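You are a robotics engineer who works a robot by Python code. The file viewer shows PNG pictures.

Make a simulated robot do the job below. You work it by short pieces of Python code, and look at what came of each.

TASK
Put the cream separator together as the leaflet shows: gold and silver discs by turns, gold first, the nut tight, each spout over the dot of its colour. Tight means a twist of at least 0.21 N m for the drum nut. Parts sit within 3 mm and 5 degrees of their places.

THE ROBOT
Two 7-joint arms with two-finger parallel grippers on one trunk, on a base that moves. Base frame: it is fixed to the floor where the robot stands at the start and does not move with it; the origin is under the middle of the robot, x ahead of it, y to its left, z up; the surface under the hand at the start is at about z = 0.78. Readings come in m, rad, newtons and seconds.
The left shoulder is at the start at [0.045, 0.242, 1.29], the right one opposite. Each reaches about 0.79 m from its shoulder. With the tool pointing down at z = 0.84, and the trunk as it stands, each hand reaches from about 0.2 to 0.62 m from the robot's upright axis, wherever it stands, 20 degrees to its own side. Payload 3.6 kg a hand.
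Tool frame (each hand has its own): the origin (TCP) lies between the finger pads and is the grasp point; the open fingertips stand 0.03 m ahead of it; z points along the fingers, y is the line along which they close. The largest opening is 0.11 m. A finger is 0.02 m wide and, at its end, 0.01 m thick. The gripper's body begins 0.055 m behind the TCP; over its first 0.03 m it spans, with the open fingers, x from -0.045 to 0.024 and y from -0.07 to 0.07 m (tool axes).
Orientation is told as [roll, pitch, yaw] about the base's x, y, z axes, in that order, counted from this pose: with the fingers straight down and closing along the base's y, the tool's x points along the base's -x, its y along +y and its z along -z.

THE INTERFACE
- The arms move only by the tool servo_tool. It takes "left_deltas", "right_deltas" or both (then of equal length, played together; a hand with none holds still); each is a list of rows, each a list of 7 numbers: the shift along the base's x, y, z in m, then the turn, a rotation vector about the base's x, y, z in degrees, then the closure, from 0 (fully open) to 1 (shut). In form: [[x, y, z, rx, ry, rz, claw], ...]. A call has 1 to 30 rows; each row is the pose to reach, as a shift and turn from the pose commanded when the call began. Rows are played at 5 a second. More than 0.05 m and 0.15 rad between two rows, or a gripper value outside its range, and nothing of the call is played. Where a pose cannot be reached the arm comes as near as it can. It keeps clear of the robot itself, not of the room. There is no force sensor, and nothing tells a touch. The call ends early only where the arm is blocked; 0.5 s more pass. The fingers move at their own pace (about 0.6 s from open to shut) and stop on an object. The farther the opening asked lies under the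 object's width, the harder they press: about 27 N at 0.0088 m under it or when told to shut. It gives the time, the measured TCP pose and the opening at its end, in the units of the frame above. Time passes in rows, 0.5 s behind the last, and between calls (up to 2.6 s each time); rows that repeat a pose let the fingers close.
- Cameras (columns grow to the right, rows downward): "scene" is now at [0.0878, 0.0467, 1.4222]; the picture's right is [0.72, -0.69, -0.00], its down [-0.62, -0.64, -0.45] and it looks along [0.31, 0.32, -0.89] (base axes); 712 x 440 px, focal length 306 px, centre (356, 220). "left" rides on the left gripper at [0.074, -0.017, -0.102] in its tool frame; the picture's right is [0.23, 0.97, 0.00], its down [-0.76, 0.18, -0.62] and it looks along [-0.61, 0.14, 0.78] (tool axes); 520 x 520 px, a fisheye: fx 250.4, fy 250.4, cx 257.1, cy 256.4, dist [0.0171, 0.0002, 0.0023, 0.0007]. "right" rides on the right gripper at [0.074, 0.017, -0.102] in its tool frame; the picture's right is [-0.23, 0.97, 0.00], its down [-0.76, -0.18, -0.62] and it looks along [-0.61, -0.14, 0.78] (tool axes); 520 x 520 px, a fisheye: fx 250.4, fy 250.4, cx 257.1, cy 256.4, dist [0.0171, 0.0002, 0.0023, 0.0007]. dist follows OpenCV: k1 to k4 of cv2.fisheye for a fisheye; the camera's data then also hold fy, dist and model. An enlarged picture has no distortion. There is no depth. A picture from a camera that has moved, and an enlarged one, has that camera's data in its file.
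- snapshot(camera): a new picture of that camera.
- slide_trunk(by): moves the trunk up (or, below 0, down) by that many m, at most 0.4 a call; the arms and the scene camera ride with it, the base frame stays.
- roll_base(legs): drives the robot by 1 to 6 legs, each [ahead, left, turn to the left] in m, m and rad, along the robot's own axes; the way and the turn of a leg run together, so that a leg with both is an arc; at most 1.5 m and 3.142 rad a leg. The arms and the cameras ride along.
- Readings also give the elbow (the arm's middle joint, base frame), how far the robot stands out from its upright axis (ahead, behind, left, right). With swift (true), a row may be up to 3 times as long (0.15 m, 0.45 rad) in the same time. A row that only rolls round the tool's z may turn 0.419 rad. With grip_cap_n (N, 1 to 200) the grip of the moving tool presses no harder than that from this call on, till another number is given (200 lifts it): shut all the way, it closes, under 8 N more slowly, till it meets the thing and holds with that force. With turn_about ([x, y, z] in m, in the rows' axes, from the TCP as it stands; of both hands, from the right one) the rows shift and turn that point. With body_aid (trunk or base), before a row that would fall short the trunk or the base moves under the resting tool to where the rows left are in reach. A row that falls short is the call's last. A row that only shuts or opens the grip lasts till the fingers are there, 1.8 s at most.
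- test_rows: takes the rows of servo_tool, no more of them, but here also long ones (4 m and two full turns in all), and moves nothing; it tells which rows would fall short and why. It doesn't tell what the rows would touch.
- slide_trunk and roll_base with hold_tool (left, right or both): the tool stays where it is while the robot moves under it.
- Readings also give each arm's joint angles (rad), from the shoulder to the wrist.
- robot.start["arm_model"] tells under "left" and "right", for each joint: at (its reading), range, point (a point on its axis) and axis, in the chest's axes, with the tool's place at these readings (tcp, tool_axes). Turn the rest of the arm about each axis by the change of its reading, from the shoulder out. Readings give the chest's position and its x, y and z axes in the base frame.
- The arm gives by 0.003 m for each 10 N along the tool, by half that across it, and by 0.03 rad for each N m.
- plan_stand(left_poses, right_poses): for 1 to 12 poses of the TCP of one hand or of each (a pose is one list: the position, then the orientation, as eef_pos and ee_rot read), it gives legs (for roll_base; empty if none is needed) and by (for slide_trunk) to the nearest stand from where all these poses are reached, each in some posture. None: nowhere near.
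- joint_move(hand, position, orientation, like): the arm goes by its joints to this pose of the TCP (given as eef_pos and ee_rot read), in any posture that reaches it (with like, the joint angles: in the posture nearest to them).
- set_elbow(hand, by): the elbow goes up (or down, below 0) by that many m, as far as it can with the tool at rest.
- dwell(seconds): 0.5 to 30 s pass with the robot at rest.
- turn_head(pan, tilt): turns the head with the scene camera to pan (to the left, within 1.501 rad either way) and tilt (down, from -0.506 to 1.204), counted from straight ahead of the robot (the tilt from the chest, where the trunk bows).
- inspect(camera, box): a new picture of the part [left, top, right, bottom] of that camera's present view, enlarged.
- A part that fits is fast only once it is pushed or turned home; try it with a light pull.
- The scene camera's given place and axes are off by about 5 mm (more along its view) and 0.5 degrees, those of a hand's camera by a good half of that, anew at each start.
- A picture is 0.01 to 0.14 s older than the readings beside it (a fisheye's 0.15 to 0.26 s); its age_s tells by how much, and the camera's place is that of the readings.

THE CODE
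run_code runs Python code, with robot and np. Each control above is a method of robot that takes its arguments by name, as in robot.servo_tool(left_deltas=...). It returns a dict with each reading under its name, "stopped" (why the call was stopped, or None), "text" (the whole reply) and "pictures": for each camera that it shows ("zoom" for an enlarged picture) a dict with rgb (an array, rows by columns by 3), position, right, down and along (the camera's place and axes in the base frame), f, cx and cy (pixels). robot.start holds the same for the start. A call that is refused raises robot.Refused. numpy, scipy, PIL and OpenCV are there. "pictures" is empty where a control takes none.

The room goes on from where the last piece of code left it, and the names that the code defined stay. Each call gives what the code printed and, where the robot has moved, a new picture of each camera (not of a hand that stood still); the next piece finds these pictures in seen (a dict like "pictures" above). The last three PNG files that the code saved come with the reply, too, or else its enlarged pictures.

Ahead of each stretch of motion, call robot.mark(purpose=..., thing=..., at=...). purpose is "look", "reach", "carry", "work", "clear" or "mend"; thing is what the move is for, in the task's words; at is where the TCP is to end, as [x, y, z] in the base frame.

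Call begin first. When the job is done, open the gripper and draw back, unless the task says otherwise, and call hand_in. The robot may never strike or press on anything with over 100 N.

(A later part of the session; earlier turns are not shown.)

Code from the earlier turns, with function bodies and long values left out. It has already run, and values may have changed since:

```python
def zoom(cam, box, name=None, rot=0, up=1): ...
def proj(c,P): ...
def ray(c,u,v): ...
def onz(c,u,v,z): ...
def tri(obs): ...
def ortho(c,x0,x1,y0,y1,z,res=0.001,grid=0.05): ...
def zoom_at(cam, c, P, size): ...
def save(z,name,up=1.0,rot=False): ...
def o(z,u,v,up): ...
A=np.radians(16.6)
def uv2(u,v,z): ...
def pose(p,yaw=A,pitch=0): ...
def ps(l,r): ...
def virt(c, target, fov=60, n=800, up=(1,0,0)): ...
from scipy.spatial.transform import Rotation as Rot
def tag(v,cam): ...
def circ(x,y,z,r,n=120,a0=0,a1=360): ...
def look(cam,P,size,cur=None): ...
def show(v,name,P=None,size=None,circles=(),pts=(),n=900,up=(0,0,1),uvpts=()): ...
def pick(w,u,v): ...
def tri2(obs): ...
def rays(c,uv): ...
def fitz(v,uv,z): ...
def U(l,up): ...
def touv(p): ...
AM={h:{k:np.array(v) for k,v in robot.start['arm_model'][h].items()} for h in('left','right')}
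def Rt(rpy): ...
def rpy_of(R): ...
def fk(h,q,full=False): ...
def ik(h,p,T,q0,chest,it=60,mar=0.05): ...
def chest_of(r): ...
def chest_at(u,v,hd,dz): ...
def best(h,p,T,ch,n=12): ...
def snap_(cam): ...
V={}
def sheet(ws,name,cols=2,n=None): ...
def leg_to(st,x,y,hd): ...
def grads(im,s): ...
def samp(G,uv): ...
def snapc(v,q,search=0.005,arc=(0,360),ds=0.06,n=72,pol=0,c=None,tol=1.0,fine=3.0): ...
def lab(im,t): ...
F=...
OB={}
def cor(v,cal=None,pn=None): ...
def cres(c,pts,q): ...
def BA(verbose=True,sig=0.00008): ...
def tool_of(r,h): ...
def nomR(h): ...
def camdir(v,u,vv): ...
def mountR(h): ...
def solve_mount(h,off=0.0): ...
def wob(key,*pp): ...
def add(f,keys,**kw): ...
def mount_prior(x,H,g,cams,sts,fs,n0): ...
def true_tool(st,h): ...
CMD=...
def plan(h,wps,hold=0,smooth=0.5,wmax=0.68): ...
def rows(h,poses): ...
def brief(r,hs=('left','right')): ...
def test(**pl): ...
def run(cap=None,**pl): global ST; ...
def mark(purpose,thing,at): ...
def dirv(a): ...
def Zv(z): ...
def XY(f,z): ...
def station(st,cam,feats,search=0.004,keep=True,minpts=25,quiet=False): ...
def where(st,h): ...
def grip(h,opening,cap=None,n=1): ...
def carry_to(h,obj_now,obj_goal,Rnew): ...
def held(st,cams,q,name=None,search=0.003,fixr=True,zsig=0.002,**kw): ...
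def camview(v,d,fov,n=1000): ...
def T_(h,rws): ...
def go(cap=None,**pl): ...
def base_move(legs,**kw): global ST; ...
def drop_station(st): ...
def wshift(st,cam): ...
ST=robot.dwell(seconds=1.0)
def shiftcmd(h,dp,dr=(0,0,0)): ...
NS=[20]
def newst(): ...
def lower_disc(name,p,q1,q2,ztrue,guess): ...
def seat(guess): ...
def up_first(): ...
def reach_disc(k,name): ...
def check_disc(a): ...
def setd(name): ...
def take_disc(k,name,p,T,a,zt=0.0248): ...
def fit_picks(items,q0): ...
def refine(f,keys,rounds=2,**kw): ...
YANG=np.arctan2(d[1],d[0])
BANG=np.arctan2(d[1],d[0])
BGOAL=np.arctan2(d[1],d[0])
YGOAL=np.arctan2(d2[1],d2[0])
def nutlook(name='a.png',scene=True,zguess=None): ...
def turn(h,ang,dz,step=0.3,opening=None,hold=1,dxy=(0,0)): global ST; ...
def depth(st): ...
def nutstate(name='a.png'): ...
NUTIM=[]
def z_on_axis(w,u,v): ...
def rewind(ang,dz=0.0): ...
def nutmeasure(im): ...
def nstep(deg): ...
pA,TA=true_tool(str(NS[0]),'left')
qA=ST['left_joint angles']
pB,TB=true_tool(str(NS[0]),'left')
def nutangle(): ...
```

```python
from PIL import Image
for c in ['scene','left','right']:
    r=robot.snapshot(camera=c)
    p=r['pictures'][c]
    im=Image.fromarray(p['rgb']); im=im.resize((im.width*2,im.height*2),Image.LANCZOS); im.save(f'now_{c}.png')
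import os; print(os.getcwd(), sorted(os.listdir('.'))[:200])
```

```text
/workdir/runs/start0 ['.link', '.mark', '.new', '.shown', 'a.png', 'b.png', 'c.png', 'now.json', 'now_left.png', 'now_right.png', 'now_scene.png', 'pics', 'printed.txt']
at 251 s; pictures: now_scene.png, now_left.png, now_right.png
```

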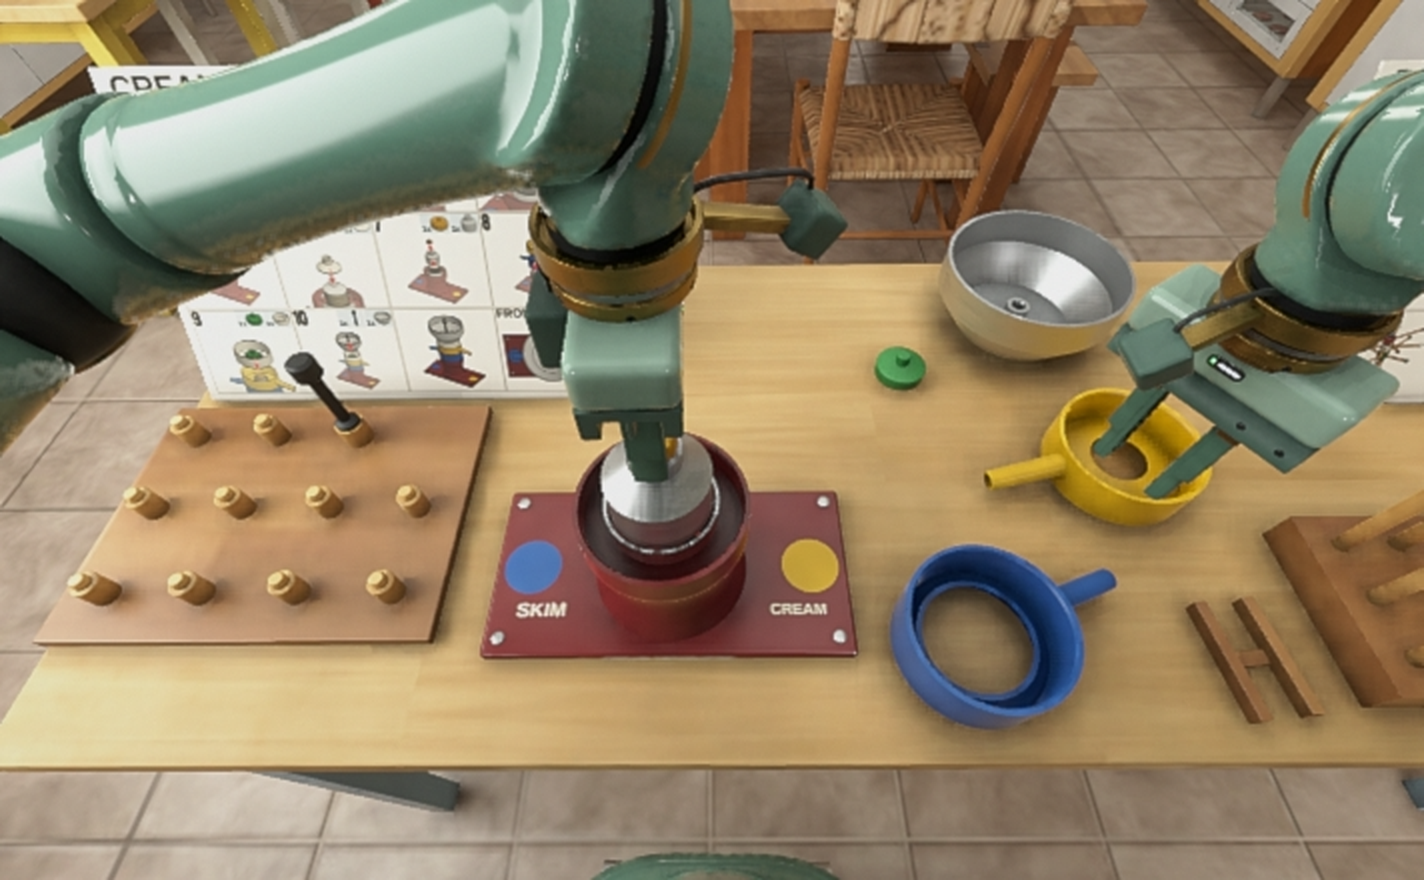

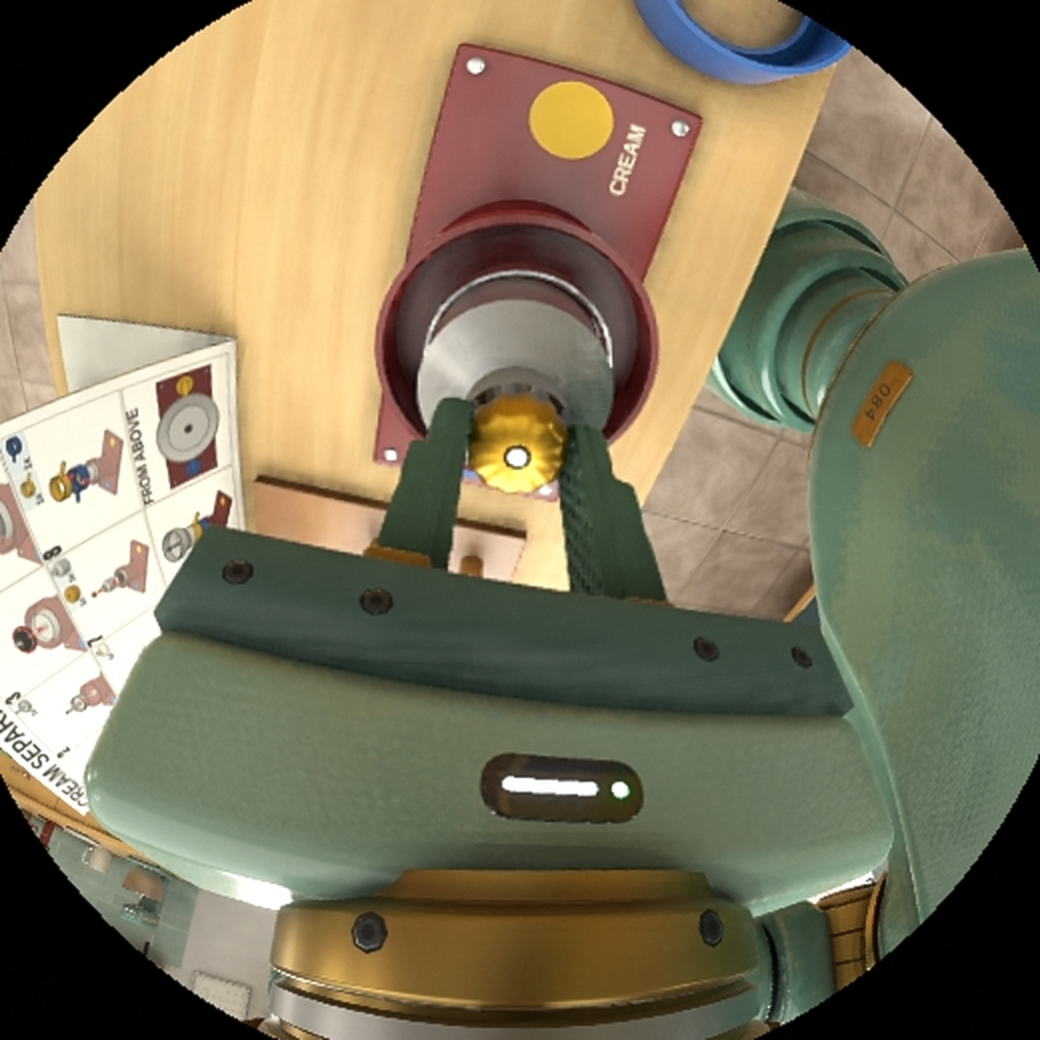

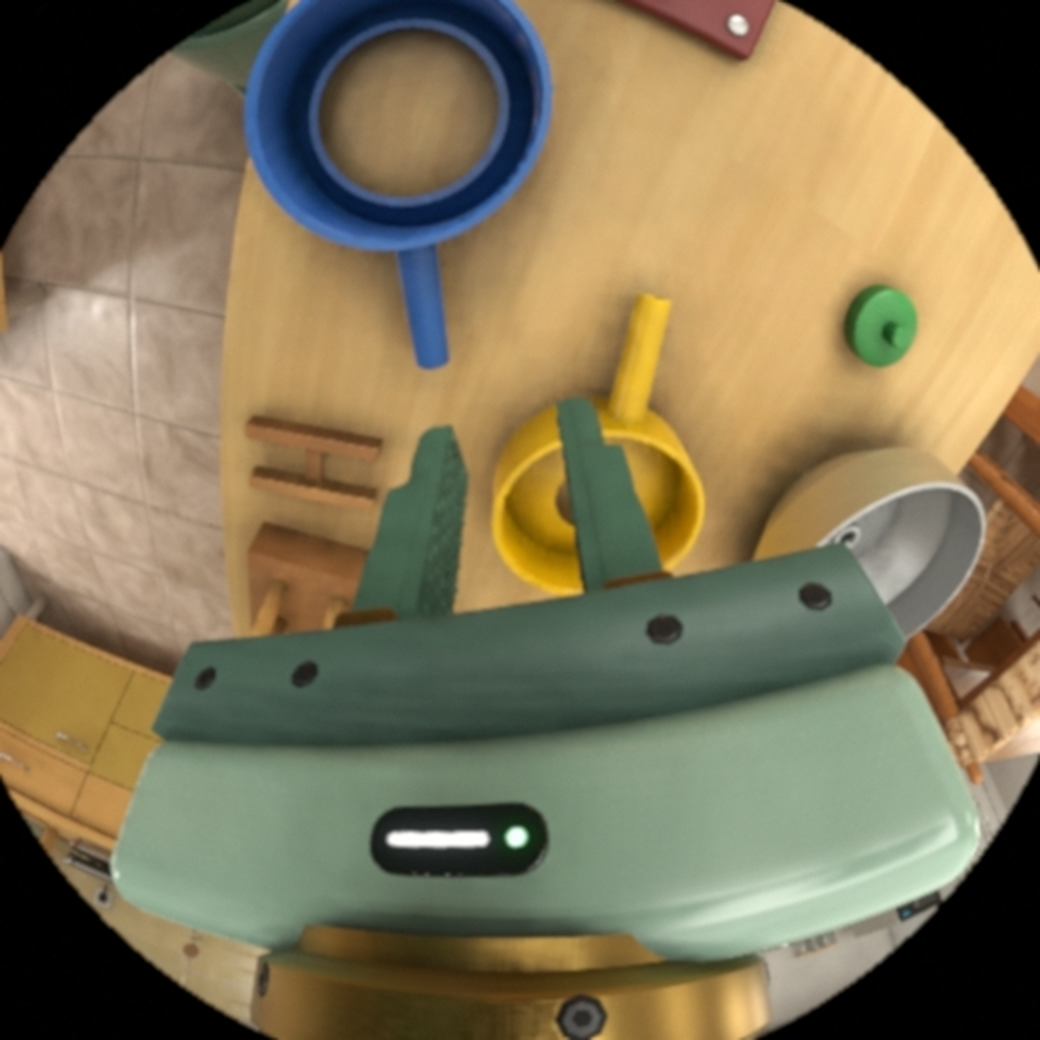

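```python
v=look('left',uv2(0.63,0.46,0.87),0.30)
w=show(v,'a.png',uv2(0.63,0.46,0.87),0.30,n=1100)
print([k for k in V.keys()])
```

```text
', 'bdot'), ('10', 'scene', 'hoodtop'), ('10', 'scene', 'd00'), ('10', 'scene', 'd10'), ('10', 'scene', 'hrimin'), ('11', 'left', 'all'), ('11', 'left', 'spin'), ('11', 'left', 'hrim'), ('11', 'left', 'bdot'), ('11', 'left', 'd00'), ('11', 'left', 'hoodtop'), ('12', 'left', 'all'), ('12', 'left', 'hrim'), ('12', 'left', 'bdot'), ('12', 'left', 'd00'), ('13', 'left', 'all'), ('13', 'left', 'spin'), ('13', 'left', 'hrim'), ('13', 'left', 'bdot'), ('13', 'left', 'd00'), ('13', 'left', 'd01'), ('14', 'left', 'all'), ('14', 'left', 'spin'), ('14', 'left', 'hrim'), ('14', 'left', 'bdot'), ('14', 'left', 'd00'), ('14', 'left', 'd01'), ('15', 'left', 'all'), ('15', 'left', 'spin'), ('15', 'left', 'hrim'), ('15', 'left', 'bdot'), ('15', 'left', 'd00'), ('15', 'left', 'd01'), ('15', 'left', 'd21'), ('15', 'scene', 'all'), ('15', 'scene', 'ydot'), ('15', 'scene', 'bdot'), ('15', 'scene', 'hoodtop'), ('15', 'scene', 'd00'), ('15', 'scene', 'd30'), ('15', 'scene', 'whitehole'), ('15', 'right', 'all'), ('15', 'right', 'ydot'), ('15', 'right', 'yhole'), ('15', 'right', 'hrim'), ('16', 'left', 'all'), ('16', 'left', 'spin'), ('16', 'left', 'hrim'), ('16', 'left', 'bdot'), ('16', 'left', 'd00'), ('16', 'left', 'd01'), ('16', 'right', 'all'), ('16', 'right', 'ydot'), ('16', 'right', 'yhole'), ('16', 'right', 'hrim'), ('21', 'left', 'all'), ('21', 'left', 'd00'), ('21', 'left', 'e00'), ('21', 'left', 'd10'), ('22', 'left', 'all'), ('22', 'left', 'spin'), ('22', 'left', 'hrim'), ('22', 'left', 'bdot'), ('23', 'left', 'all'), ('23', 'left', 'hrim'), ('23', 'left', 'bdot'), ('24', 'left', 'all'), ('24', 'left', 'd01'), ('24', 'left', 'e01'), ('24', 'left',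 'd11'), ('24', 'left', 'd10'), ('25', 'left', 'all'), ('25', 'left', 'spin'), ('25', 'left', 'hrim'), ('25', 'left', 'bdot'), ('26', 'left', 'all'), ('26', 'left', 'hrim'), ('26', 'left', 'bdot'), ('27', 'left', 'all'), ('27', 'left', 'd11'), ('27', 'left', 'e11'), ('27', 'left', 'd21'), ('27', 'left', 'd10'), ('28', 'left', 'all'), ('28', 'left', 'spin'), ('28', 'left', 'hrim'), ('28', 'left', 'bdot'), ('29', 'left', 'all'), ('29', 'left', 'hrim'), ('29', 'left', 'bdot'), ('30', 'left', 'all'), ('30', 'left', 'd10'), ('30', 'left', 'e10'), ('30', 'left', 'd20'), ('31', 'left', 'all'), ('31', 'left', 'spin'), ('31', 'left', 'hrim'), ('31', 'left', 'bdot'), ('32', 'left', 'all'), ('32', 'left', 'hrim'), ('32', 'left', 'bdot'), ('33', 'left', 'all'), ('33', 'left', 'd21'), ('33', 'left', 'e21'), ('33', 'left', 'd20'), ('33', 'left', 'd31'), ('34', 'left', 'all'), ('34', 'left', 'spin'), ('34', 'left', 'hrim'), ('34', 'left', 'bdot'), ('35', 'left', 'all'), ('35', 'left', 'hrim'), ('35', 'left', 'bdot'), ('36', 'left', 'all'), ('36', 'left', 'd20'), ('36', 'left', 'e20'), ('36', 'left', 'd30'), ('37', 'left', 'all'), ('37', 'left', 'spin'), ('37', 'left', 'hrim'), ('37', 'left', 'bdot'), ('38', 'left', 'all'), ('38', 'left', 'hrim'), ('38', 'left', 'bdot'), ('39', 'left', 'all'), ('39', 'left', 'd30'), ('39', 'left', 'e30'), ('40', 'left', 'all'), ('40', 'left', 'spin'), ('40', 'left', 'hrim'), ('40', 'left', 'bdot'), ('41', 'left', 'all'), ('41', 'left', 'hrim'), ('41', 'left', 'bdot'), ('42', 'left', 'all'), ('42', 'left', 'd31'), ('42', 'left', 'e31'), ('43', 'left', 'all'), ('43', 'left', 'spin'), ('43', 'left', 'hrim'), ('43', 'left', 'bdot'), ('44', 'left', 'all'), ('44', 'left', 'hrim'), ('44', 'left', 'bdot'), ('45', 'left', 'all'), ('45', 'left', 'whitehole'), ('45',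 'left', 'whiterim'), ('45', 'left', 'nuthole'), ('46', 'left', 'all'), ('46', 'left', 'spin'), ('46', 'left', 'hrim'), ('46', 'left', 'bdot'), ('47', 'left', 'all'), ('47', 'left', 'spin'), ('47', 'left', 'hrim'), ('47', 'left', 'bdot'), ('47', 'scene', 'all'), ('47', 'scene', 'ydot'), ('47', 'scene', 'bdot'), ('47', 'scene', 'hoodtop'), ('47', 'scene', 'yhole'), ('48', 'right', 'all'), ('48', 'right', 'hoodtop'), ('48', 'left', 'all'), ('48', 'left', 'nuthole'), ('49', 'right', 'all'), ('49', 'right', 'hrim'), ('49', 'right', 'ydot'), ('49', 'scene', 'all'), ('49', 'scene', 'ydot'), ('49', 'scene', 'bdot'), ('49', 'scene', 'hrim'), ('49', 'right', 'drim'), ('49', 'right', 'hrimin'), ('49', 'right', 'bdot'), ('49', 'scene', 'drim'), ('50', 'right', 'all'), ('50', 'right', 'spin'), ('50', 'right', 'drim'), ('50', 'right', 'hrimin'), ('50', 'right', 'ydot'), ('50', 'right', 'bdot'), ('50', 'scene', 'all'), ('50', 'scene', 'spin'), ('50', 'scene', 'ydot'), ('50', 'scene', 'bdot'), ('50', 'scene', 'hrim'), ('50', 'scene', 'blue'), ('50', 'scene', 'yel'), ('51', 'left', 'all'), ('51', 'left', 'nuthole'), ('51', 'scene', 'all'), ('51', 'scene', 'spin'), ('51', 'scene', 'ydot'), ('51', 'scene', 'bdot'), ('51', 'scene', 'drim'), ('51', 'scene', 'hrim'), ('52', 'left', 'all'), ('52', 'left', 'hrim'), ('52', 'left', 'drim'), ('52', 'left', 'ydot'), ('52', 'left', 'bdot'), ('52', 'scene', 'all'), ('52', 'scene', 'ydot'), ('52', 'scene', 'bdot'), ('52', 'scene', 'hrim'), ('53', 'left', 'all'), ('53', 'left', 'hrim'), ('53', 'left', 'drim'), ('53', 'left', 'ydot'), ('54', 'left', 'all'), ('54', 'left', 'hrim'), ('54', 'left', 'drim'), ('54', 'left', 'bdot'), ('55', 'left', 'all'), ('55', 'left', 'hrim'), ('55', 'left', 'drim'), ('55', 'left', 'ydot'), ('56', 'left', 'all'), ('56', 'left',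 'hrim'), ('56', 'left', 'drim'), ('56', 'left', 'ydot'), ('56', 'scene', 'all'), ('56', 'scene', 'ydot'), ('56', 'scene', 'bdot'), ('56', 'scene', 'hrim'), ('57', 'left', 'all'), ('57', 'left', 'hrim'), ('57', 'left', 'drim'), ('57', 'left', 'ydot'), ('58', 'left', 'all'), ('58', 'left', 'hrim'), ('58', 'left', 'drim'), ('58', 'left', 'ydot'), ('59', 'left', 'all'), ('59', 'left', 'hrim'), ('59', 'left', 'drim'), ('59', 'left', 'bdot'), ('60', 'left', 'all'), ('60', 'left', 'hrim'), ('60', 'left', 'drim'), ('60', 'left', 'ydot'), ('60', 'scene', 'all'), ('60', 'scene', 'ydot'), ('60', 'scene', 'bdot'), ('60', 'scene', 'hrim'), ('61', 'left', 'all'), ('61', 'left', 'hrim'), ('61', 'left', 'drim'), ('61', 'left', 'ydot'), ('62', 'left', 'all'), ('62', 'left', 'hrim'), ('62', 'left', 'drim'), ('62', 'left', 'ydot'), ('63', 'left', 'all'), ('63', 'left', 'hrim'), ('63', 'left', 'drim'), ('63', 'left', 'bdot'), ('64', 'left', 'all'), ('64', 'left', 'hrim'), ('64', 'left', 'drim'), ('64', 'left', 'bdot'), ('65', 'left', 'all'), ('65', 'left', 'hrim'), ('65', 'left', 'drim'), ('65', 'left', 'ydot'), ('65', 'left', 'bdot'), ('66', 'left', 'all'), ('66', 'left', 'hrim'), ('66', 'left', 'drim'), ('66', 'left', 'ydot'), ('67', 'left', 'all'), ('67', 'left', 'hrim'), ('67', 'left', 'drim'), ('67', 'left', 'ydot'), ('68', 'left', 'all'), ('68', 'left', 'hrim'), ('68', 'left', 'drim'), ('68', 'left', 'ydot'), ('69', 'left', 'all'), ('69', 'left', 'hrim'), ('69', 'left', 'drim'), ('69', 'left', 'ydot'), ('70', 'left', 'all'), ('70', 'left', 'hrim'), ('70', 'left', 'drim'), ('70', 'left', 'ydot'), ('70', 'left', 'bdot'), ('71', 'left', 'all'), ('71', 'left', 'hrim'), ('71', 'left', 'drim'), ('71', 'left', 'bdot'), ('72', 'left', 'all'), ('72', 'left', 'hrim'), ('72', 'left', 'drim'), ('72',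 'left', 'bdot'), ('73', 'left', 'all'), ('73', 'left', 'hrim'), ('73', 'left', 'drim'), ('73', 'left', 'ydot'), ('73', 'left', 'bdot'), ('74', 'left', 'all'), ('74', 'left', 'hrim'), ('74', 'left', 'drim'), ('74', 'left', 'ydot'), ('74', 'left', 'bdot'), ('75', 'left', 'all'), ('75', 'left', 'hrim'), ('75', 'left', 'drim'), ('75', 'left', 'ydot'), ('76', 'left', 'all'), ('76', 'left', 'hrim'), ('76', 'left', 'drim'), ('76', 'left', 'ydot'), ('77', 'left', 'all'), ('77', 'left', 'hrim'), ('77', 'left', 'drim'), ('77', 'left', 'ydot'), ('78', 'left', 'all'), ('78', 'left', 'hrim'), ('78', 'left', 'drim'), ('78', 'left', 'ydot'), ('79', 'left', 'all'), ('79', 'left', 'hrim'), ('79', 'left', 'drim'), ('79', 'left', 'ydot'), ('80', 'left', 'all'), ('80', 'left', 'hrim'), ('80', 'left', 'drim'), ('80', 'left', 'ydot'), ('81', 'left', 'all'), ('81', 'left', 'hrim'), ('81', 'left', 'drim'), ('81', 'left', 'ydot')]
at 251 s; pictures: a.png
```

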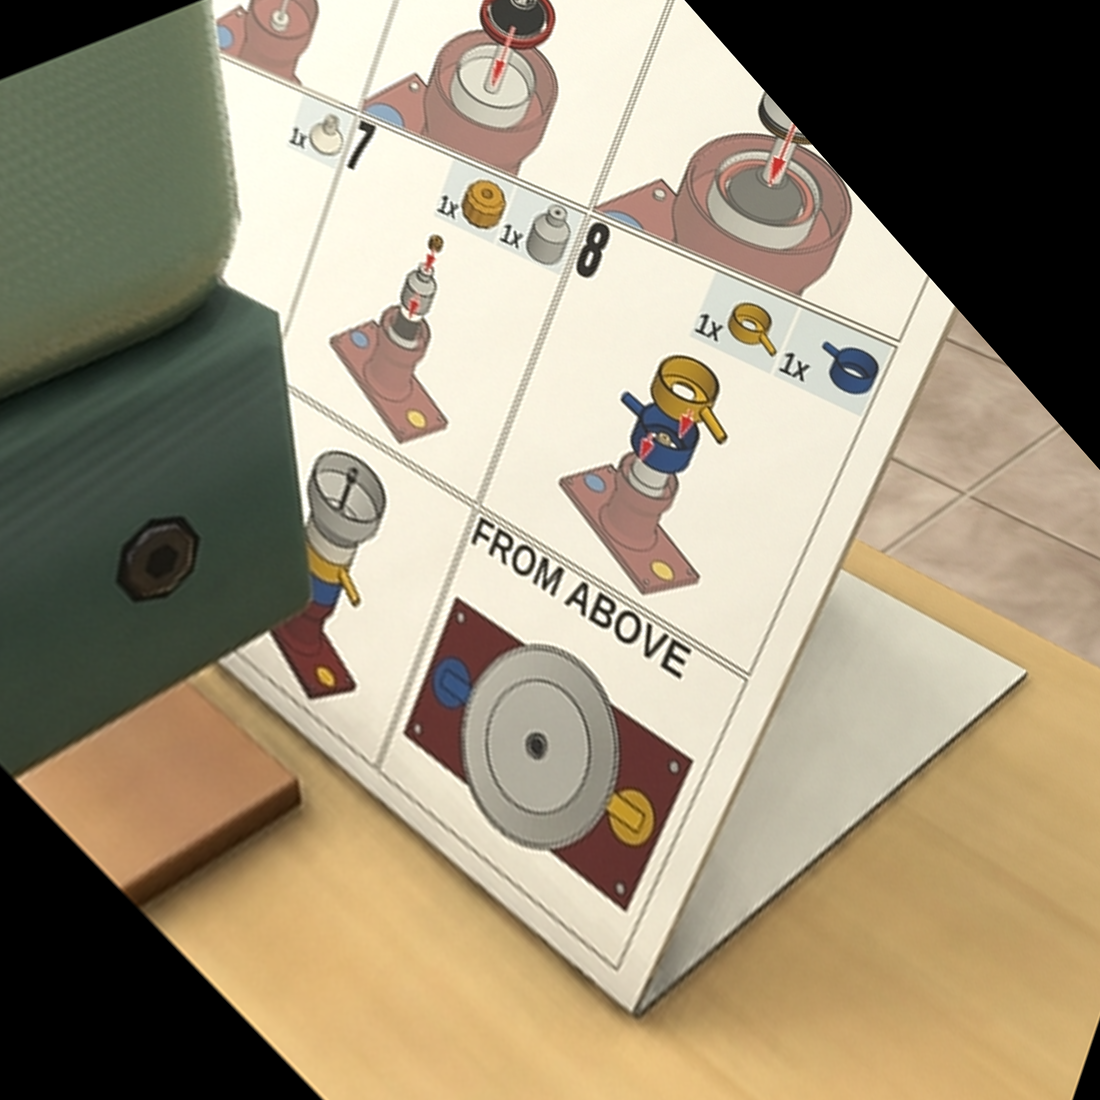

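```python
p0=CMD['left'][0].copy()
park=uv2(0.37,0.64,1.04)
Rp=Rt([0,0,A+np.pi])
pl=[[p0,CMD['left'][1],0.046]]
old=CMD['left'][2]; CMD['left'][2]=0.046
pl+=plan('left',[(p0+[0,0,0.045],None,None,0.1),(park,Rp,0.046,0.16)],hold=1)
CMD['left'][2]=old
mark('clear','drum nut',park)
go(left=pl)
```

```text
19 rows: every row is in reach
stopped: None t 255.4 chest [-0.0111, 0.2799, 1.15]
left err mm [-0.4  1.  -0.1] mrad [-0.9  2.9  0.9] w 0.0466 q [1.855, 1.443, -1.37, 2.217, 2.587, -2.267, -1.525] elbow [-0.0854, 0.8314, 1.1571]
at 255 s; pictures: scene, left
```

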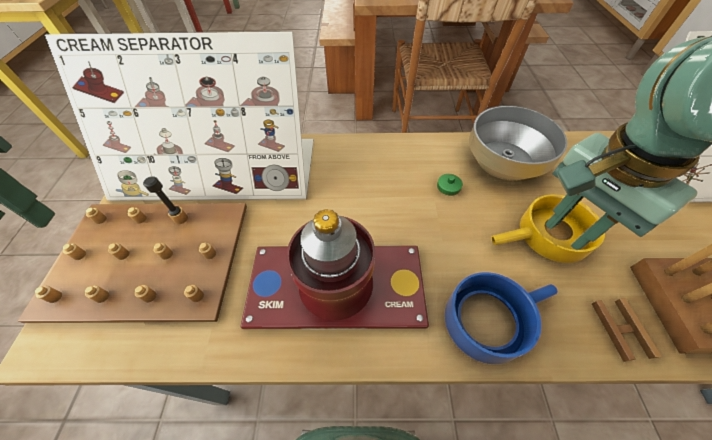

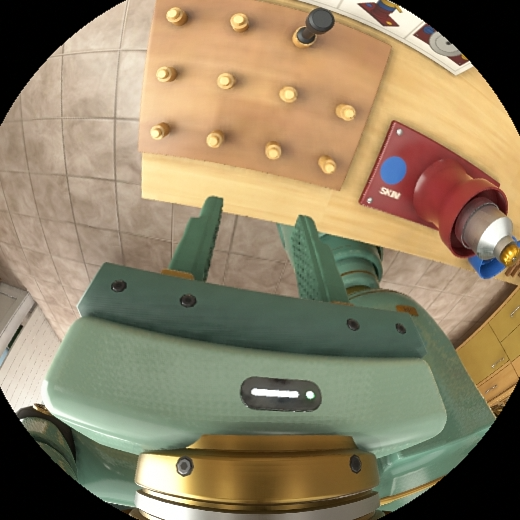

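```python
s=newst()
ims=station(s,'scene',['spin','ydot','bdot',('hrim',dict(arc=(-90,90))),'yhole','d00','d30'])
ims+=station(s,'left',['bdot','d00','d01','d10','d31',('hrim',dict(arc=(-90,90)))])
ims+=station(s,'right',['yhole',('brim',dict(arc=(0,360))),'bin'],keep=False)
where(s,'left'); where(s,'right')
sheet(ims,'a.png',cols=6)
ws=[]
for cam in('scene','right'):
    v=look(cam,F['brim'][:3]-[0,0,0.02],0.2,V[s,cam,'all']); v['st']=(s,cam)
    ws.append(show(v,None,F['brim'][:3]-[0,0,0.02],0.2,n=700))
sheet(ws,'b.png')
ws=[]
for vv in (0.745,0.645,0.545):
    P=uv2(0.612,vv,0.825)
    v=look('scene',P,0.12,V[s,'scene','all']); v['st']=(s,'scene'); ws.append(show(v,None,P,0.12,n=550))
sheet(ws,'c.png',cols=3)
print(s)
```

```text
82 scene dpose [ 0.18 -0.3   0.01 -0.06 -0.31 -0.12] {'spin': (72, 0.03), 'ydot': (72, 0.04), 'bdot': (72, 0.04), 'hrim': (57, 0.08), 'yhole': (61, 0.07), 'd00': (35, 0.62)}
82 left dpose [ 0.8   0.49  1.15 -0.59  2.14 -0.91] {'bdot': (72, 0.06), 'd00': (39, 0.23), 'd01': (32, 0.31), 'd10': (29, 1.15), 'd31': (27, 0.22), 'hrim': (66, 0.14)}
82 right dpose [-0.83 -1.04  0.87 -1.49 -0.94 -0.28] {'yhole': (30, 0.36), 'brim': (72, 0.2), 'bin': (72, 0.25)}
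left true-cmd mm [-0.98 -0.03  0.2 ] mrad [0.4 2.9 3.6]
right true-cmd mm [-0.73 -0.2  -2.42] mrad [1.5 1.5 3. ]
82
at 255 s; pictures: a.png, b.png, c.png
```

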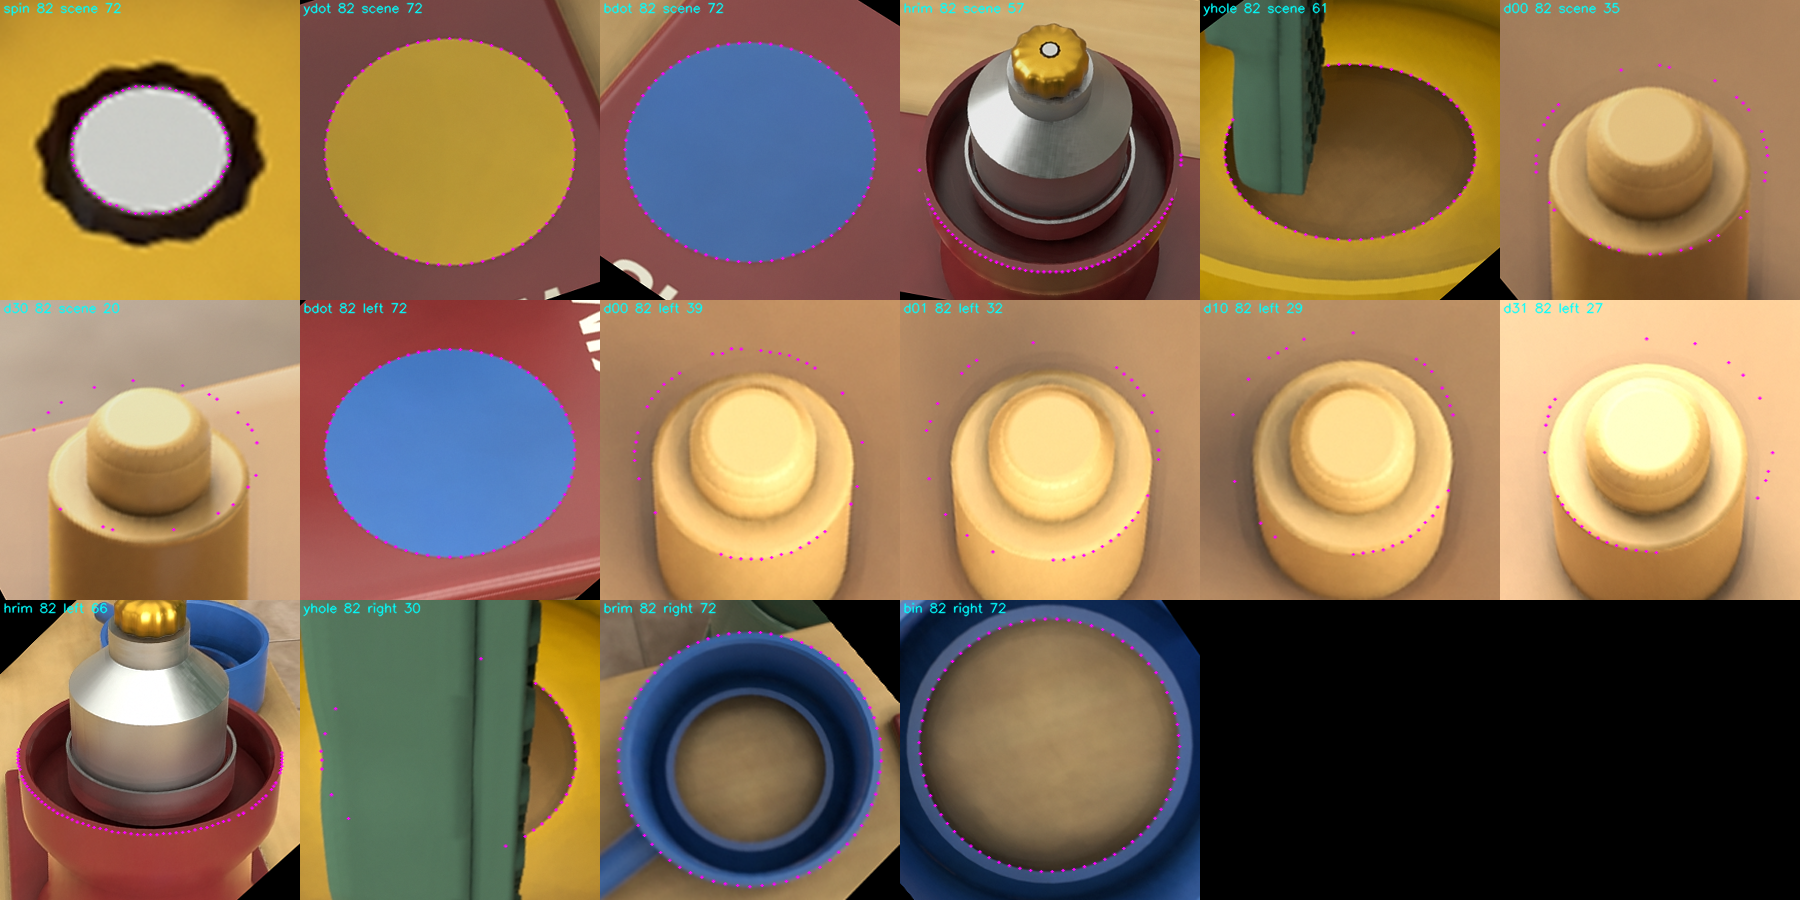

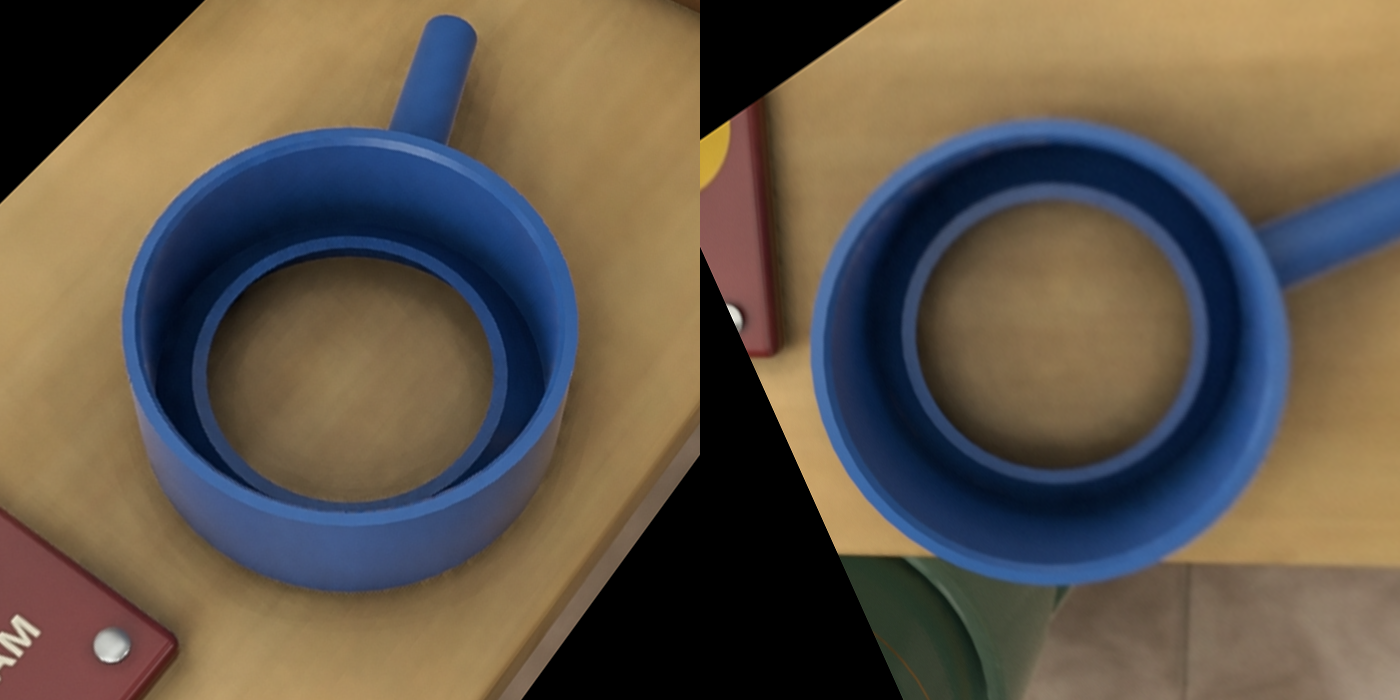

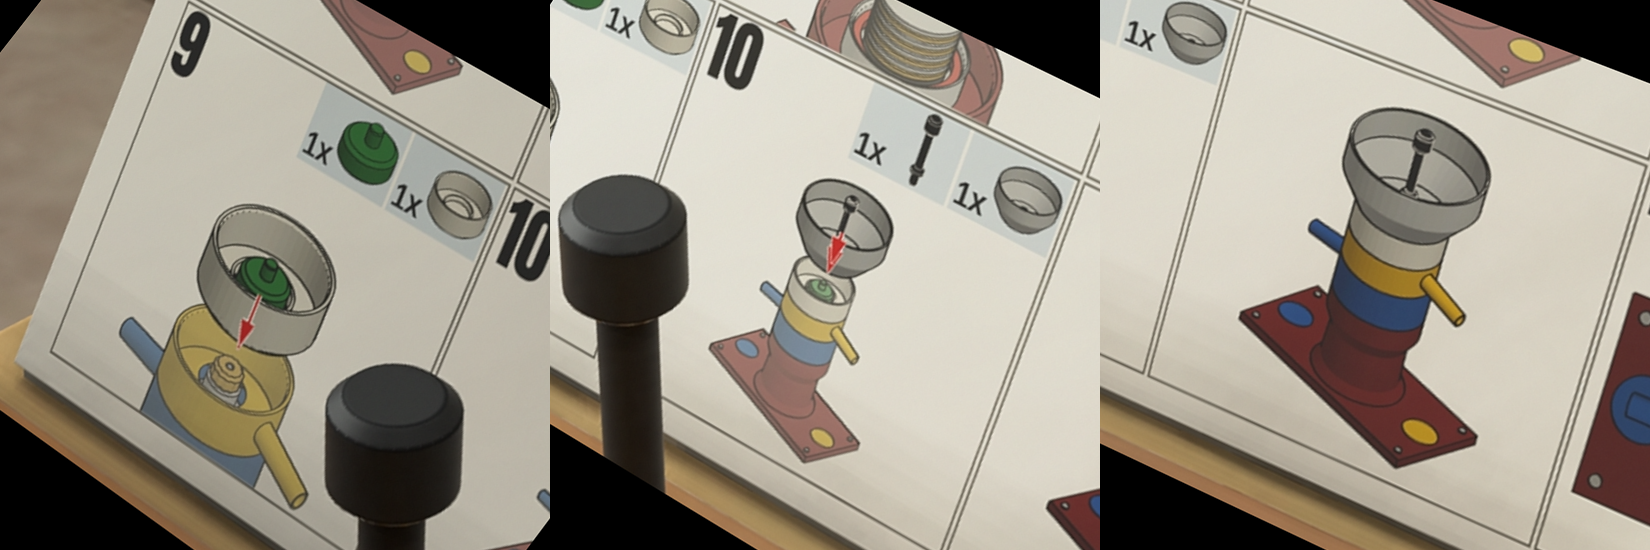

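```python
for k in [k for k in OB if k[1]=='82' and k[0][0]=='d']: OB.pop(k)
print(dirv(0.5), BANG,BGOAL,YANG,YGOAL)
def dv(deg): a=np.radians(deg); return np.array([np.cos(a),np.sin(a),0])
phi=38.0; psi=np.radians(phi-90)
G=XY('brim',0.8440)+0.0598*dv(phi)
Rg=Rt([0,0,psi])
pl=plan('right',[(G+[0,0,0.055],Rg,0.028,0.16),(G,None,None,0.07)],hold=1)
# test the later carry as well
rot=BGOAL-BANG
sv=list(CMD['right'])
seq=[pl[-1]]
for k in np.linspace(0,1,9):
    c=XY('brim',1.062)*(1-k)+XY('spin',1.062)*k
    seq.append([c+0.0598*dv(phi+rot*k),Rt([0,0,psi+np.radians(rot*k)]),0.0])
seq.append([seq[-1][0]-[0,0,0.105],seq[-1][1],0.0])
test(right=seq)
for x in seq: print(np.round(touv(x[0]),3))
```

```text
[0.8776 0.4794 0.    ] -0.8889395409208096 1.868116729748254 2.0513116093208223 -1.2728235863955333
11 rows: every row is in reach
[0.386 0.09  0.844]
[0.386 0.09  1.062]
[0.394 0.121 1.062]
[0.401 0.151 1.062]
[0.409 0.181 1.062]
[0.417 0.212 1.062]
[0.425 0.242 1.062]
[0.432 0.272 1.062]
[0.44  0.303 1.062]
[0.448 0.333 1.062]
[0.448 0.333 0.957]
at 255 s; pictures: scene
```

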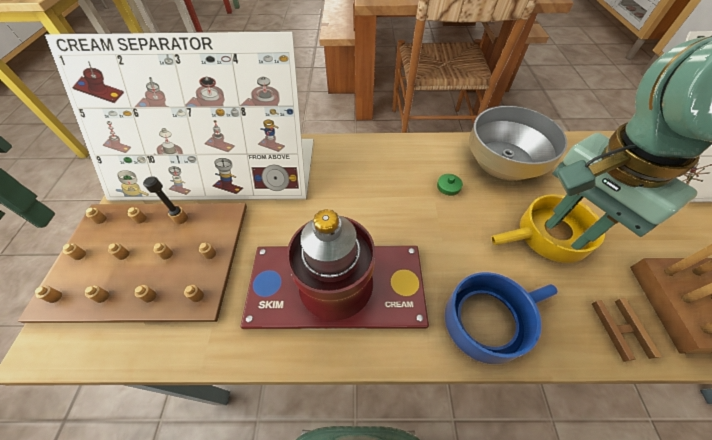

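```python
rot=np.degrees(BGOAL-BANG)
seq=[pl[-1]]
for k in np.linspace(0,1,9):
    c=XY('brim',1.062)*(1-k)+XY('spin',1.062)*k
    seq.append([c+0.0598*dv(phi+rot*k),Rt([0,0,psi+np.radians(rot*k)]),0.0])
seq.append([seq[-1][0]-[0,0,0.105],seq[-1][1],0.0])
test(right=seq)
ch=(np.array(ST['chest position']),np.array(ST['chest axes']).T)
q=np.array(ST['right_joint angles'])
for x in seq:
    q,e=ik('right',x[0],x[1],q,ch)
    print(np.round(touv(x[0]),3),np.round(q,2),round(e,4))
print(AM['right']['range'].T)
```

```text
11 rows: every row is in reach
[0.386 0.09  0.844] [ 2.18  0.52 -2.52  2.19  1.73 -0.91  2.95] 0.0041
[0.386 0.09  1.062] [ 2.78  0.63 -2.38  2.22  2.58 -1.32  2.67] 0.0002
[0.383 0.138 1.062] [ 2.67  0.53 -2.21  2.18  2.58 -1.33  2.47] 0.0
[0.375 0.181 1.062] [ 2.58  0.44 -2.07  2.14  2.58 -1.37  2.27] 0.0
[0.364 0.218 1.062] [ 2.5   0.35 -1.95  2.1   2.57 -1.41  2.06] 0.0
[0.351 0.247 1.062] [ 2.42  0.28 -1.85  2.07  2.55 -1.47  1.84] 0.0
[0.339 0.27  1.062] [ 2.35  0.22 -1.75  2.04  2.54 -1.54  1.62] 0.0
[0.332 0.287 1.062] [ 2.28  0.18 -1.67  2.02  2.53 -1.62  1.38] 0.0
[0.329 0.3   1.062] [ 2.2   0.14 -1.6   1.99  2.52 -1.72  1.12] 0.0
[0.333 0.309 1.062] [ 2.12  0.11 -1.53  1.95  2.51 -1.83  0.85] 0.0
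[0.333 0.309 0.957] [ 1.89  0.09 -1.68  2.01  2.18 -1.72  0.87] 0.0
[[-1.1519 -0.4014 -2.5656  0.0349 -2.8623 -2.8623 -3.002 ]
 [ 2.9671  2.5656  2.5656  2.5133  2.8623  2.8623  3.002 ]]
at 255 s; pictures: scene
```

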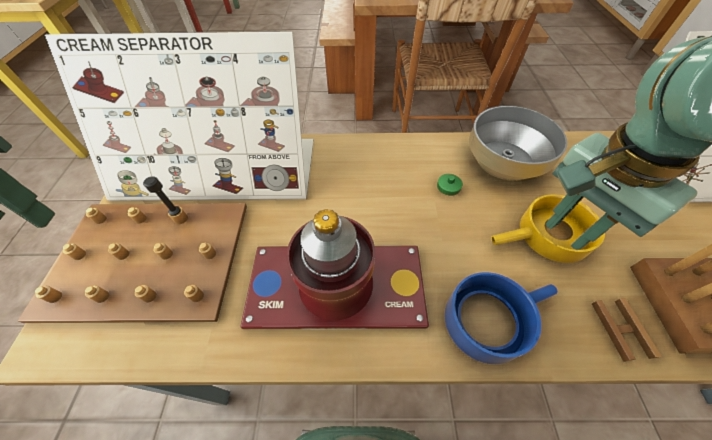

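```python
phi=52.0; psi=np.radians(phi-90)
G=XY('brim',0.8445)+0.0598*dv(phi)
Rg=Rt([0,0,psi])
pl=plan('right',[(G+[0,0,0.05],Rg,0.028,0.16),(G,None,None,0.08)],hold=1)
mark('reach','blue spout',G)
go(right=pl)
s=newst()
ims=station(s,'right',['brim','bin','ydot',('hrim',dict(arc=(-90,90)))],keep=False)
p,T=where(s,'right')
d=p-XY('brim',0); print('radius of TCP',np.hypot(*d[:2]),'angle',np.degrees(np.arctan2(d[1],d[0])),'yaw',np.degrees(rpy_of(T)[2]),'z',p[2])
sheet(ims,'a.png',cols=4)
```

```text
11 rows: every row is in reach
stopped: None t 257.7 chest [-0.011, 0.28, 1.15]
right err mm [-1.3  0.1 -2.5] mrad [-4.6  2.3  4.2] w 0.028 q [1.897, 0.693, -2.161, 2.218, 1.717, -1.312, 2.861] elbow [0.3726, -0.0478, 1.1657]
83 right dpose [-1.3   2.19 -1.24 -1.33 -0.61 -1.1 ] {'brim': (52, 0.14), 'bin': (55, 0.38), 'ydot': (72, 0.05)}
right true-cmd mm [-1.34  1.03  0.37] mrad [-5.   2.7  2.8]
radius of TCP 0.059809563456607075 angle 53.62129526444084 yaw -37.83750012332247 z 0.8448652355355389
at 258 s; pictures: scene, right, a.png
```

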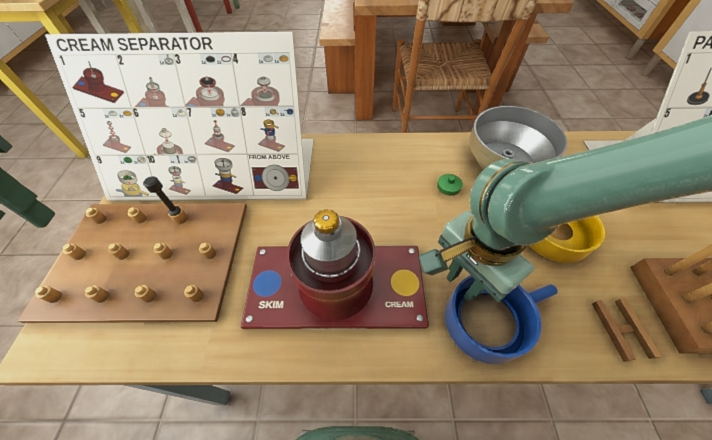

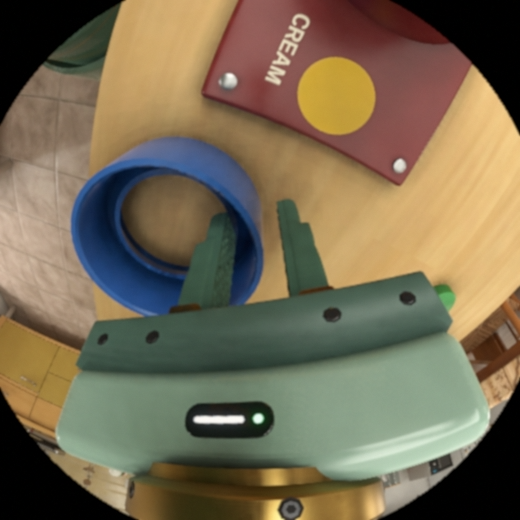

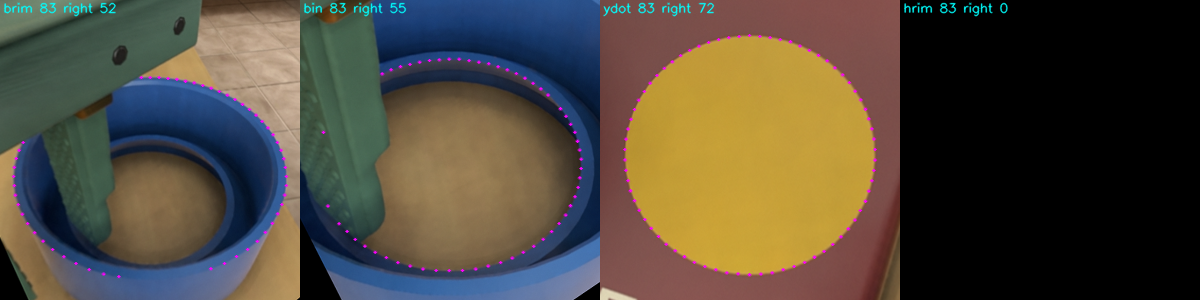

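```python
grip('right',0.0,cap=200)
s=newst()
ims=station(s,'scene',['spin','ydot','bdot',('hrim',dict(arc=(-90,90)))],keep=False)
ims+=station(s,'right',['ydot'],keep=False)
p,T=where(s,'right')
q,im2=held(s,['scene','right'],F['brim'],'blue rim')
print('in tool mm',np.round(T.T@(q[:3]-p)*1000,2))
sheet(ims+im2,'a.png',cols=4)
# the tube
P=q[:3]+0.095*dirv(BANG); P[2]=0.81
v=look('scene',P,0.10,V[s,'scene','all']); v['st']=(s,'scene'); V[s,'scene','btube']=v
w=show(v,'b.png',P,0.10,n=800,pts=[np.r_[(q[:3]+r_*dirv(BANG))[:2],z_] for r_ in(0.063,0.129) for z_ in (0.80,0.81,0.82)])
BQ0=q.copy(); BT0=(p.copy(),T.copy()); BS0=s
```

```text
stopped: None t 258.3 chest [-0.0111, 0.2799, 1.15]
right err mm [-0.9  0.2 -2.9] mrad [-3.8  1.7  4.2] w 0.0033 q [1.895, 0.693, -2.161, 2.217, 1.716, -1.311, 2.861] elbow [0.3718, -0.0473, 1.1644]
84 scene dpose [ 0.   -0.3  -0.05 -0.11  0.01 -0.  ] {'spin': (71, 0.03), 'ydot': (72, 0.03), 'bdot': (72, 0.03), 'hrim': (58, 0.09)}
84 right dpose [-1.14  1.67  0.29 -0.52 -0.4  -0.1 ] {'ydot': (72, 0.05)}
right true-cmd mm [-0.44  0.79 -1.65] mrad [-2.8  1.9  2.1]
blue rim [298.1  159.93 835.54  62.93] off axis mm [   9.59 -248.24] [('scene', 53, 0.22), ('right', 44, 0.27)]
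in tool mm [ -1.67 -59.41   7.51]
at 258 s; pictures: scene, right, a.png, b.png
```

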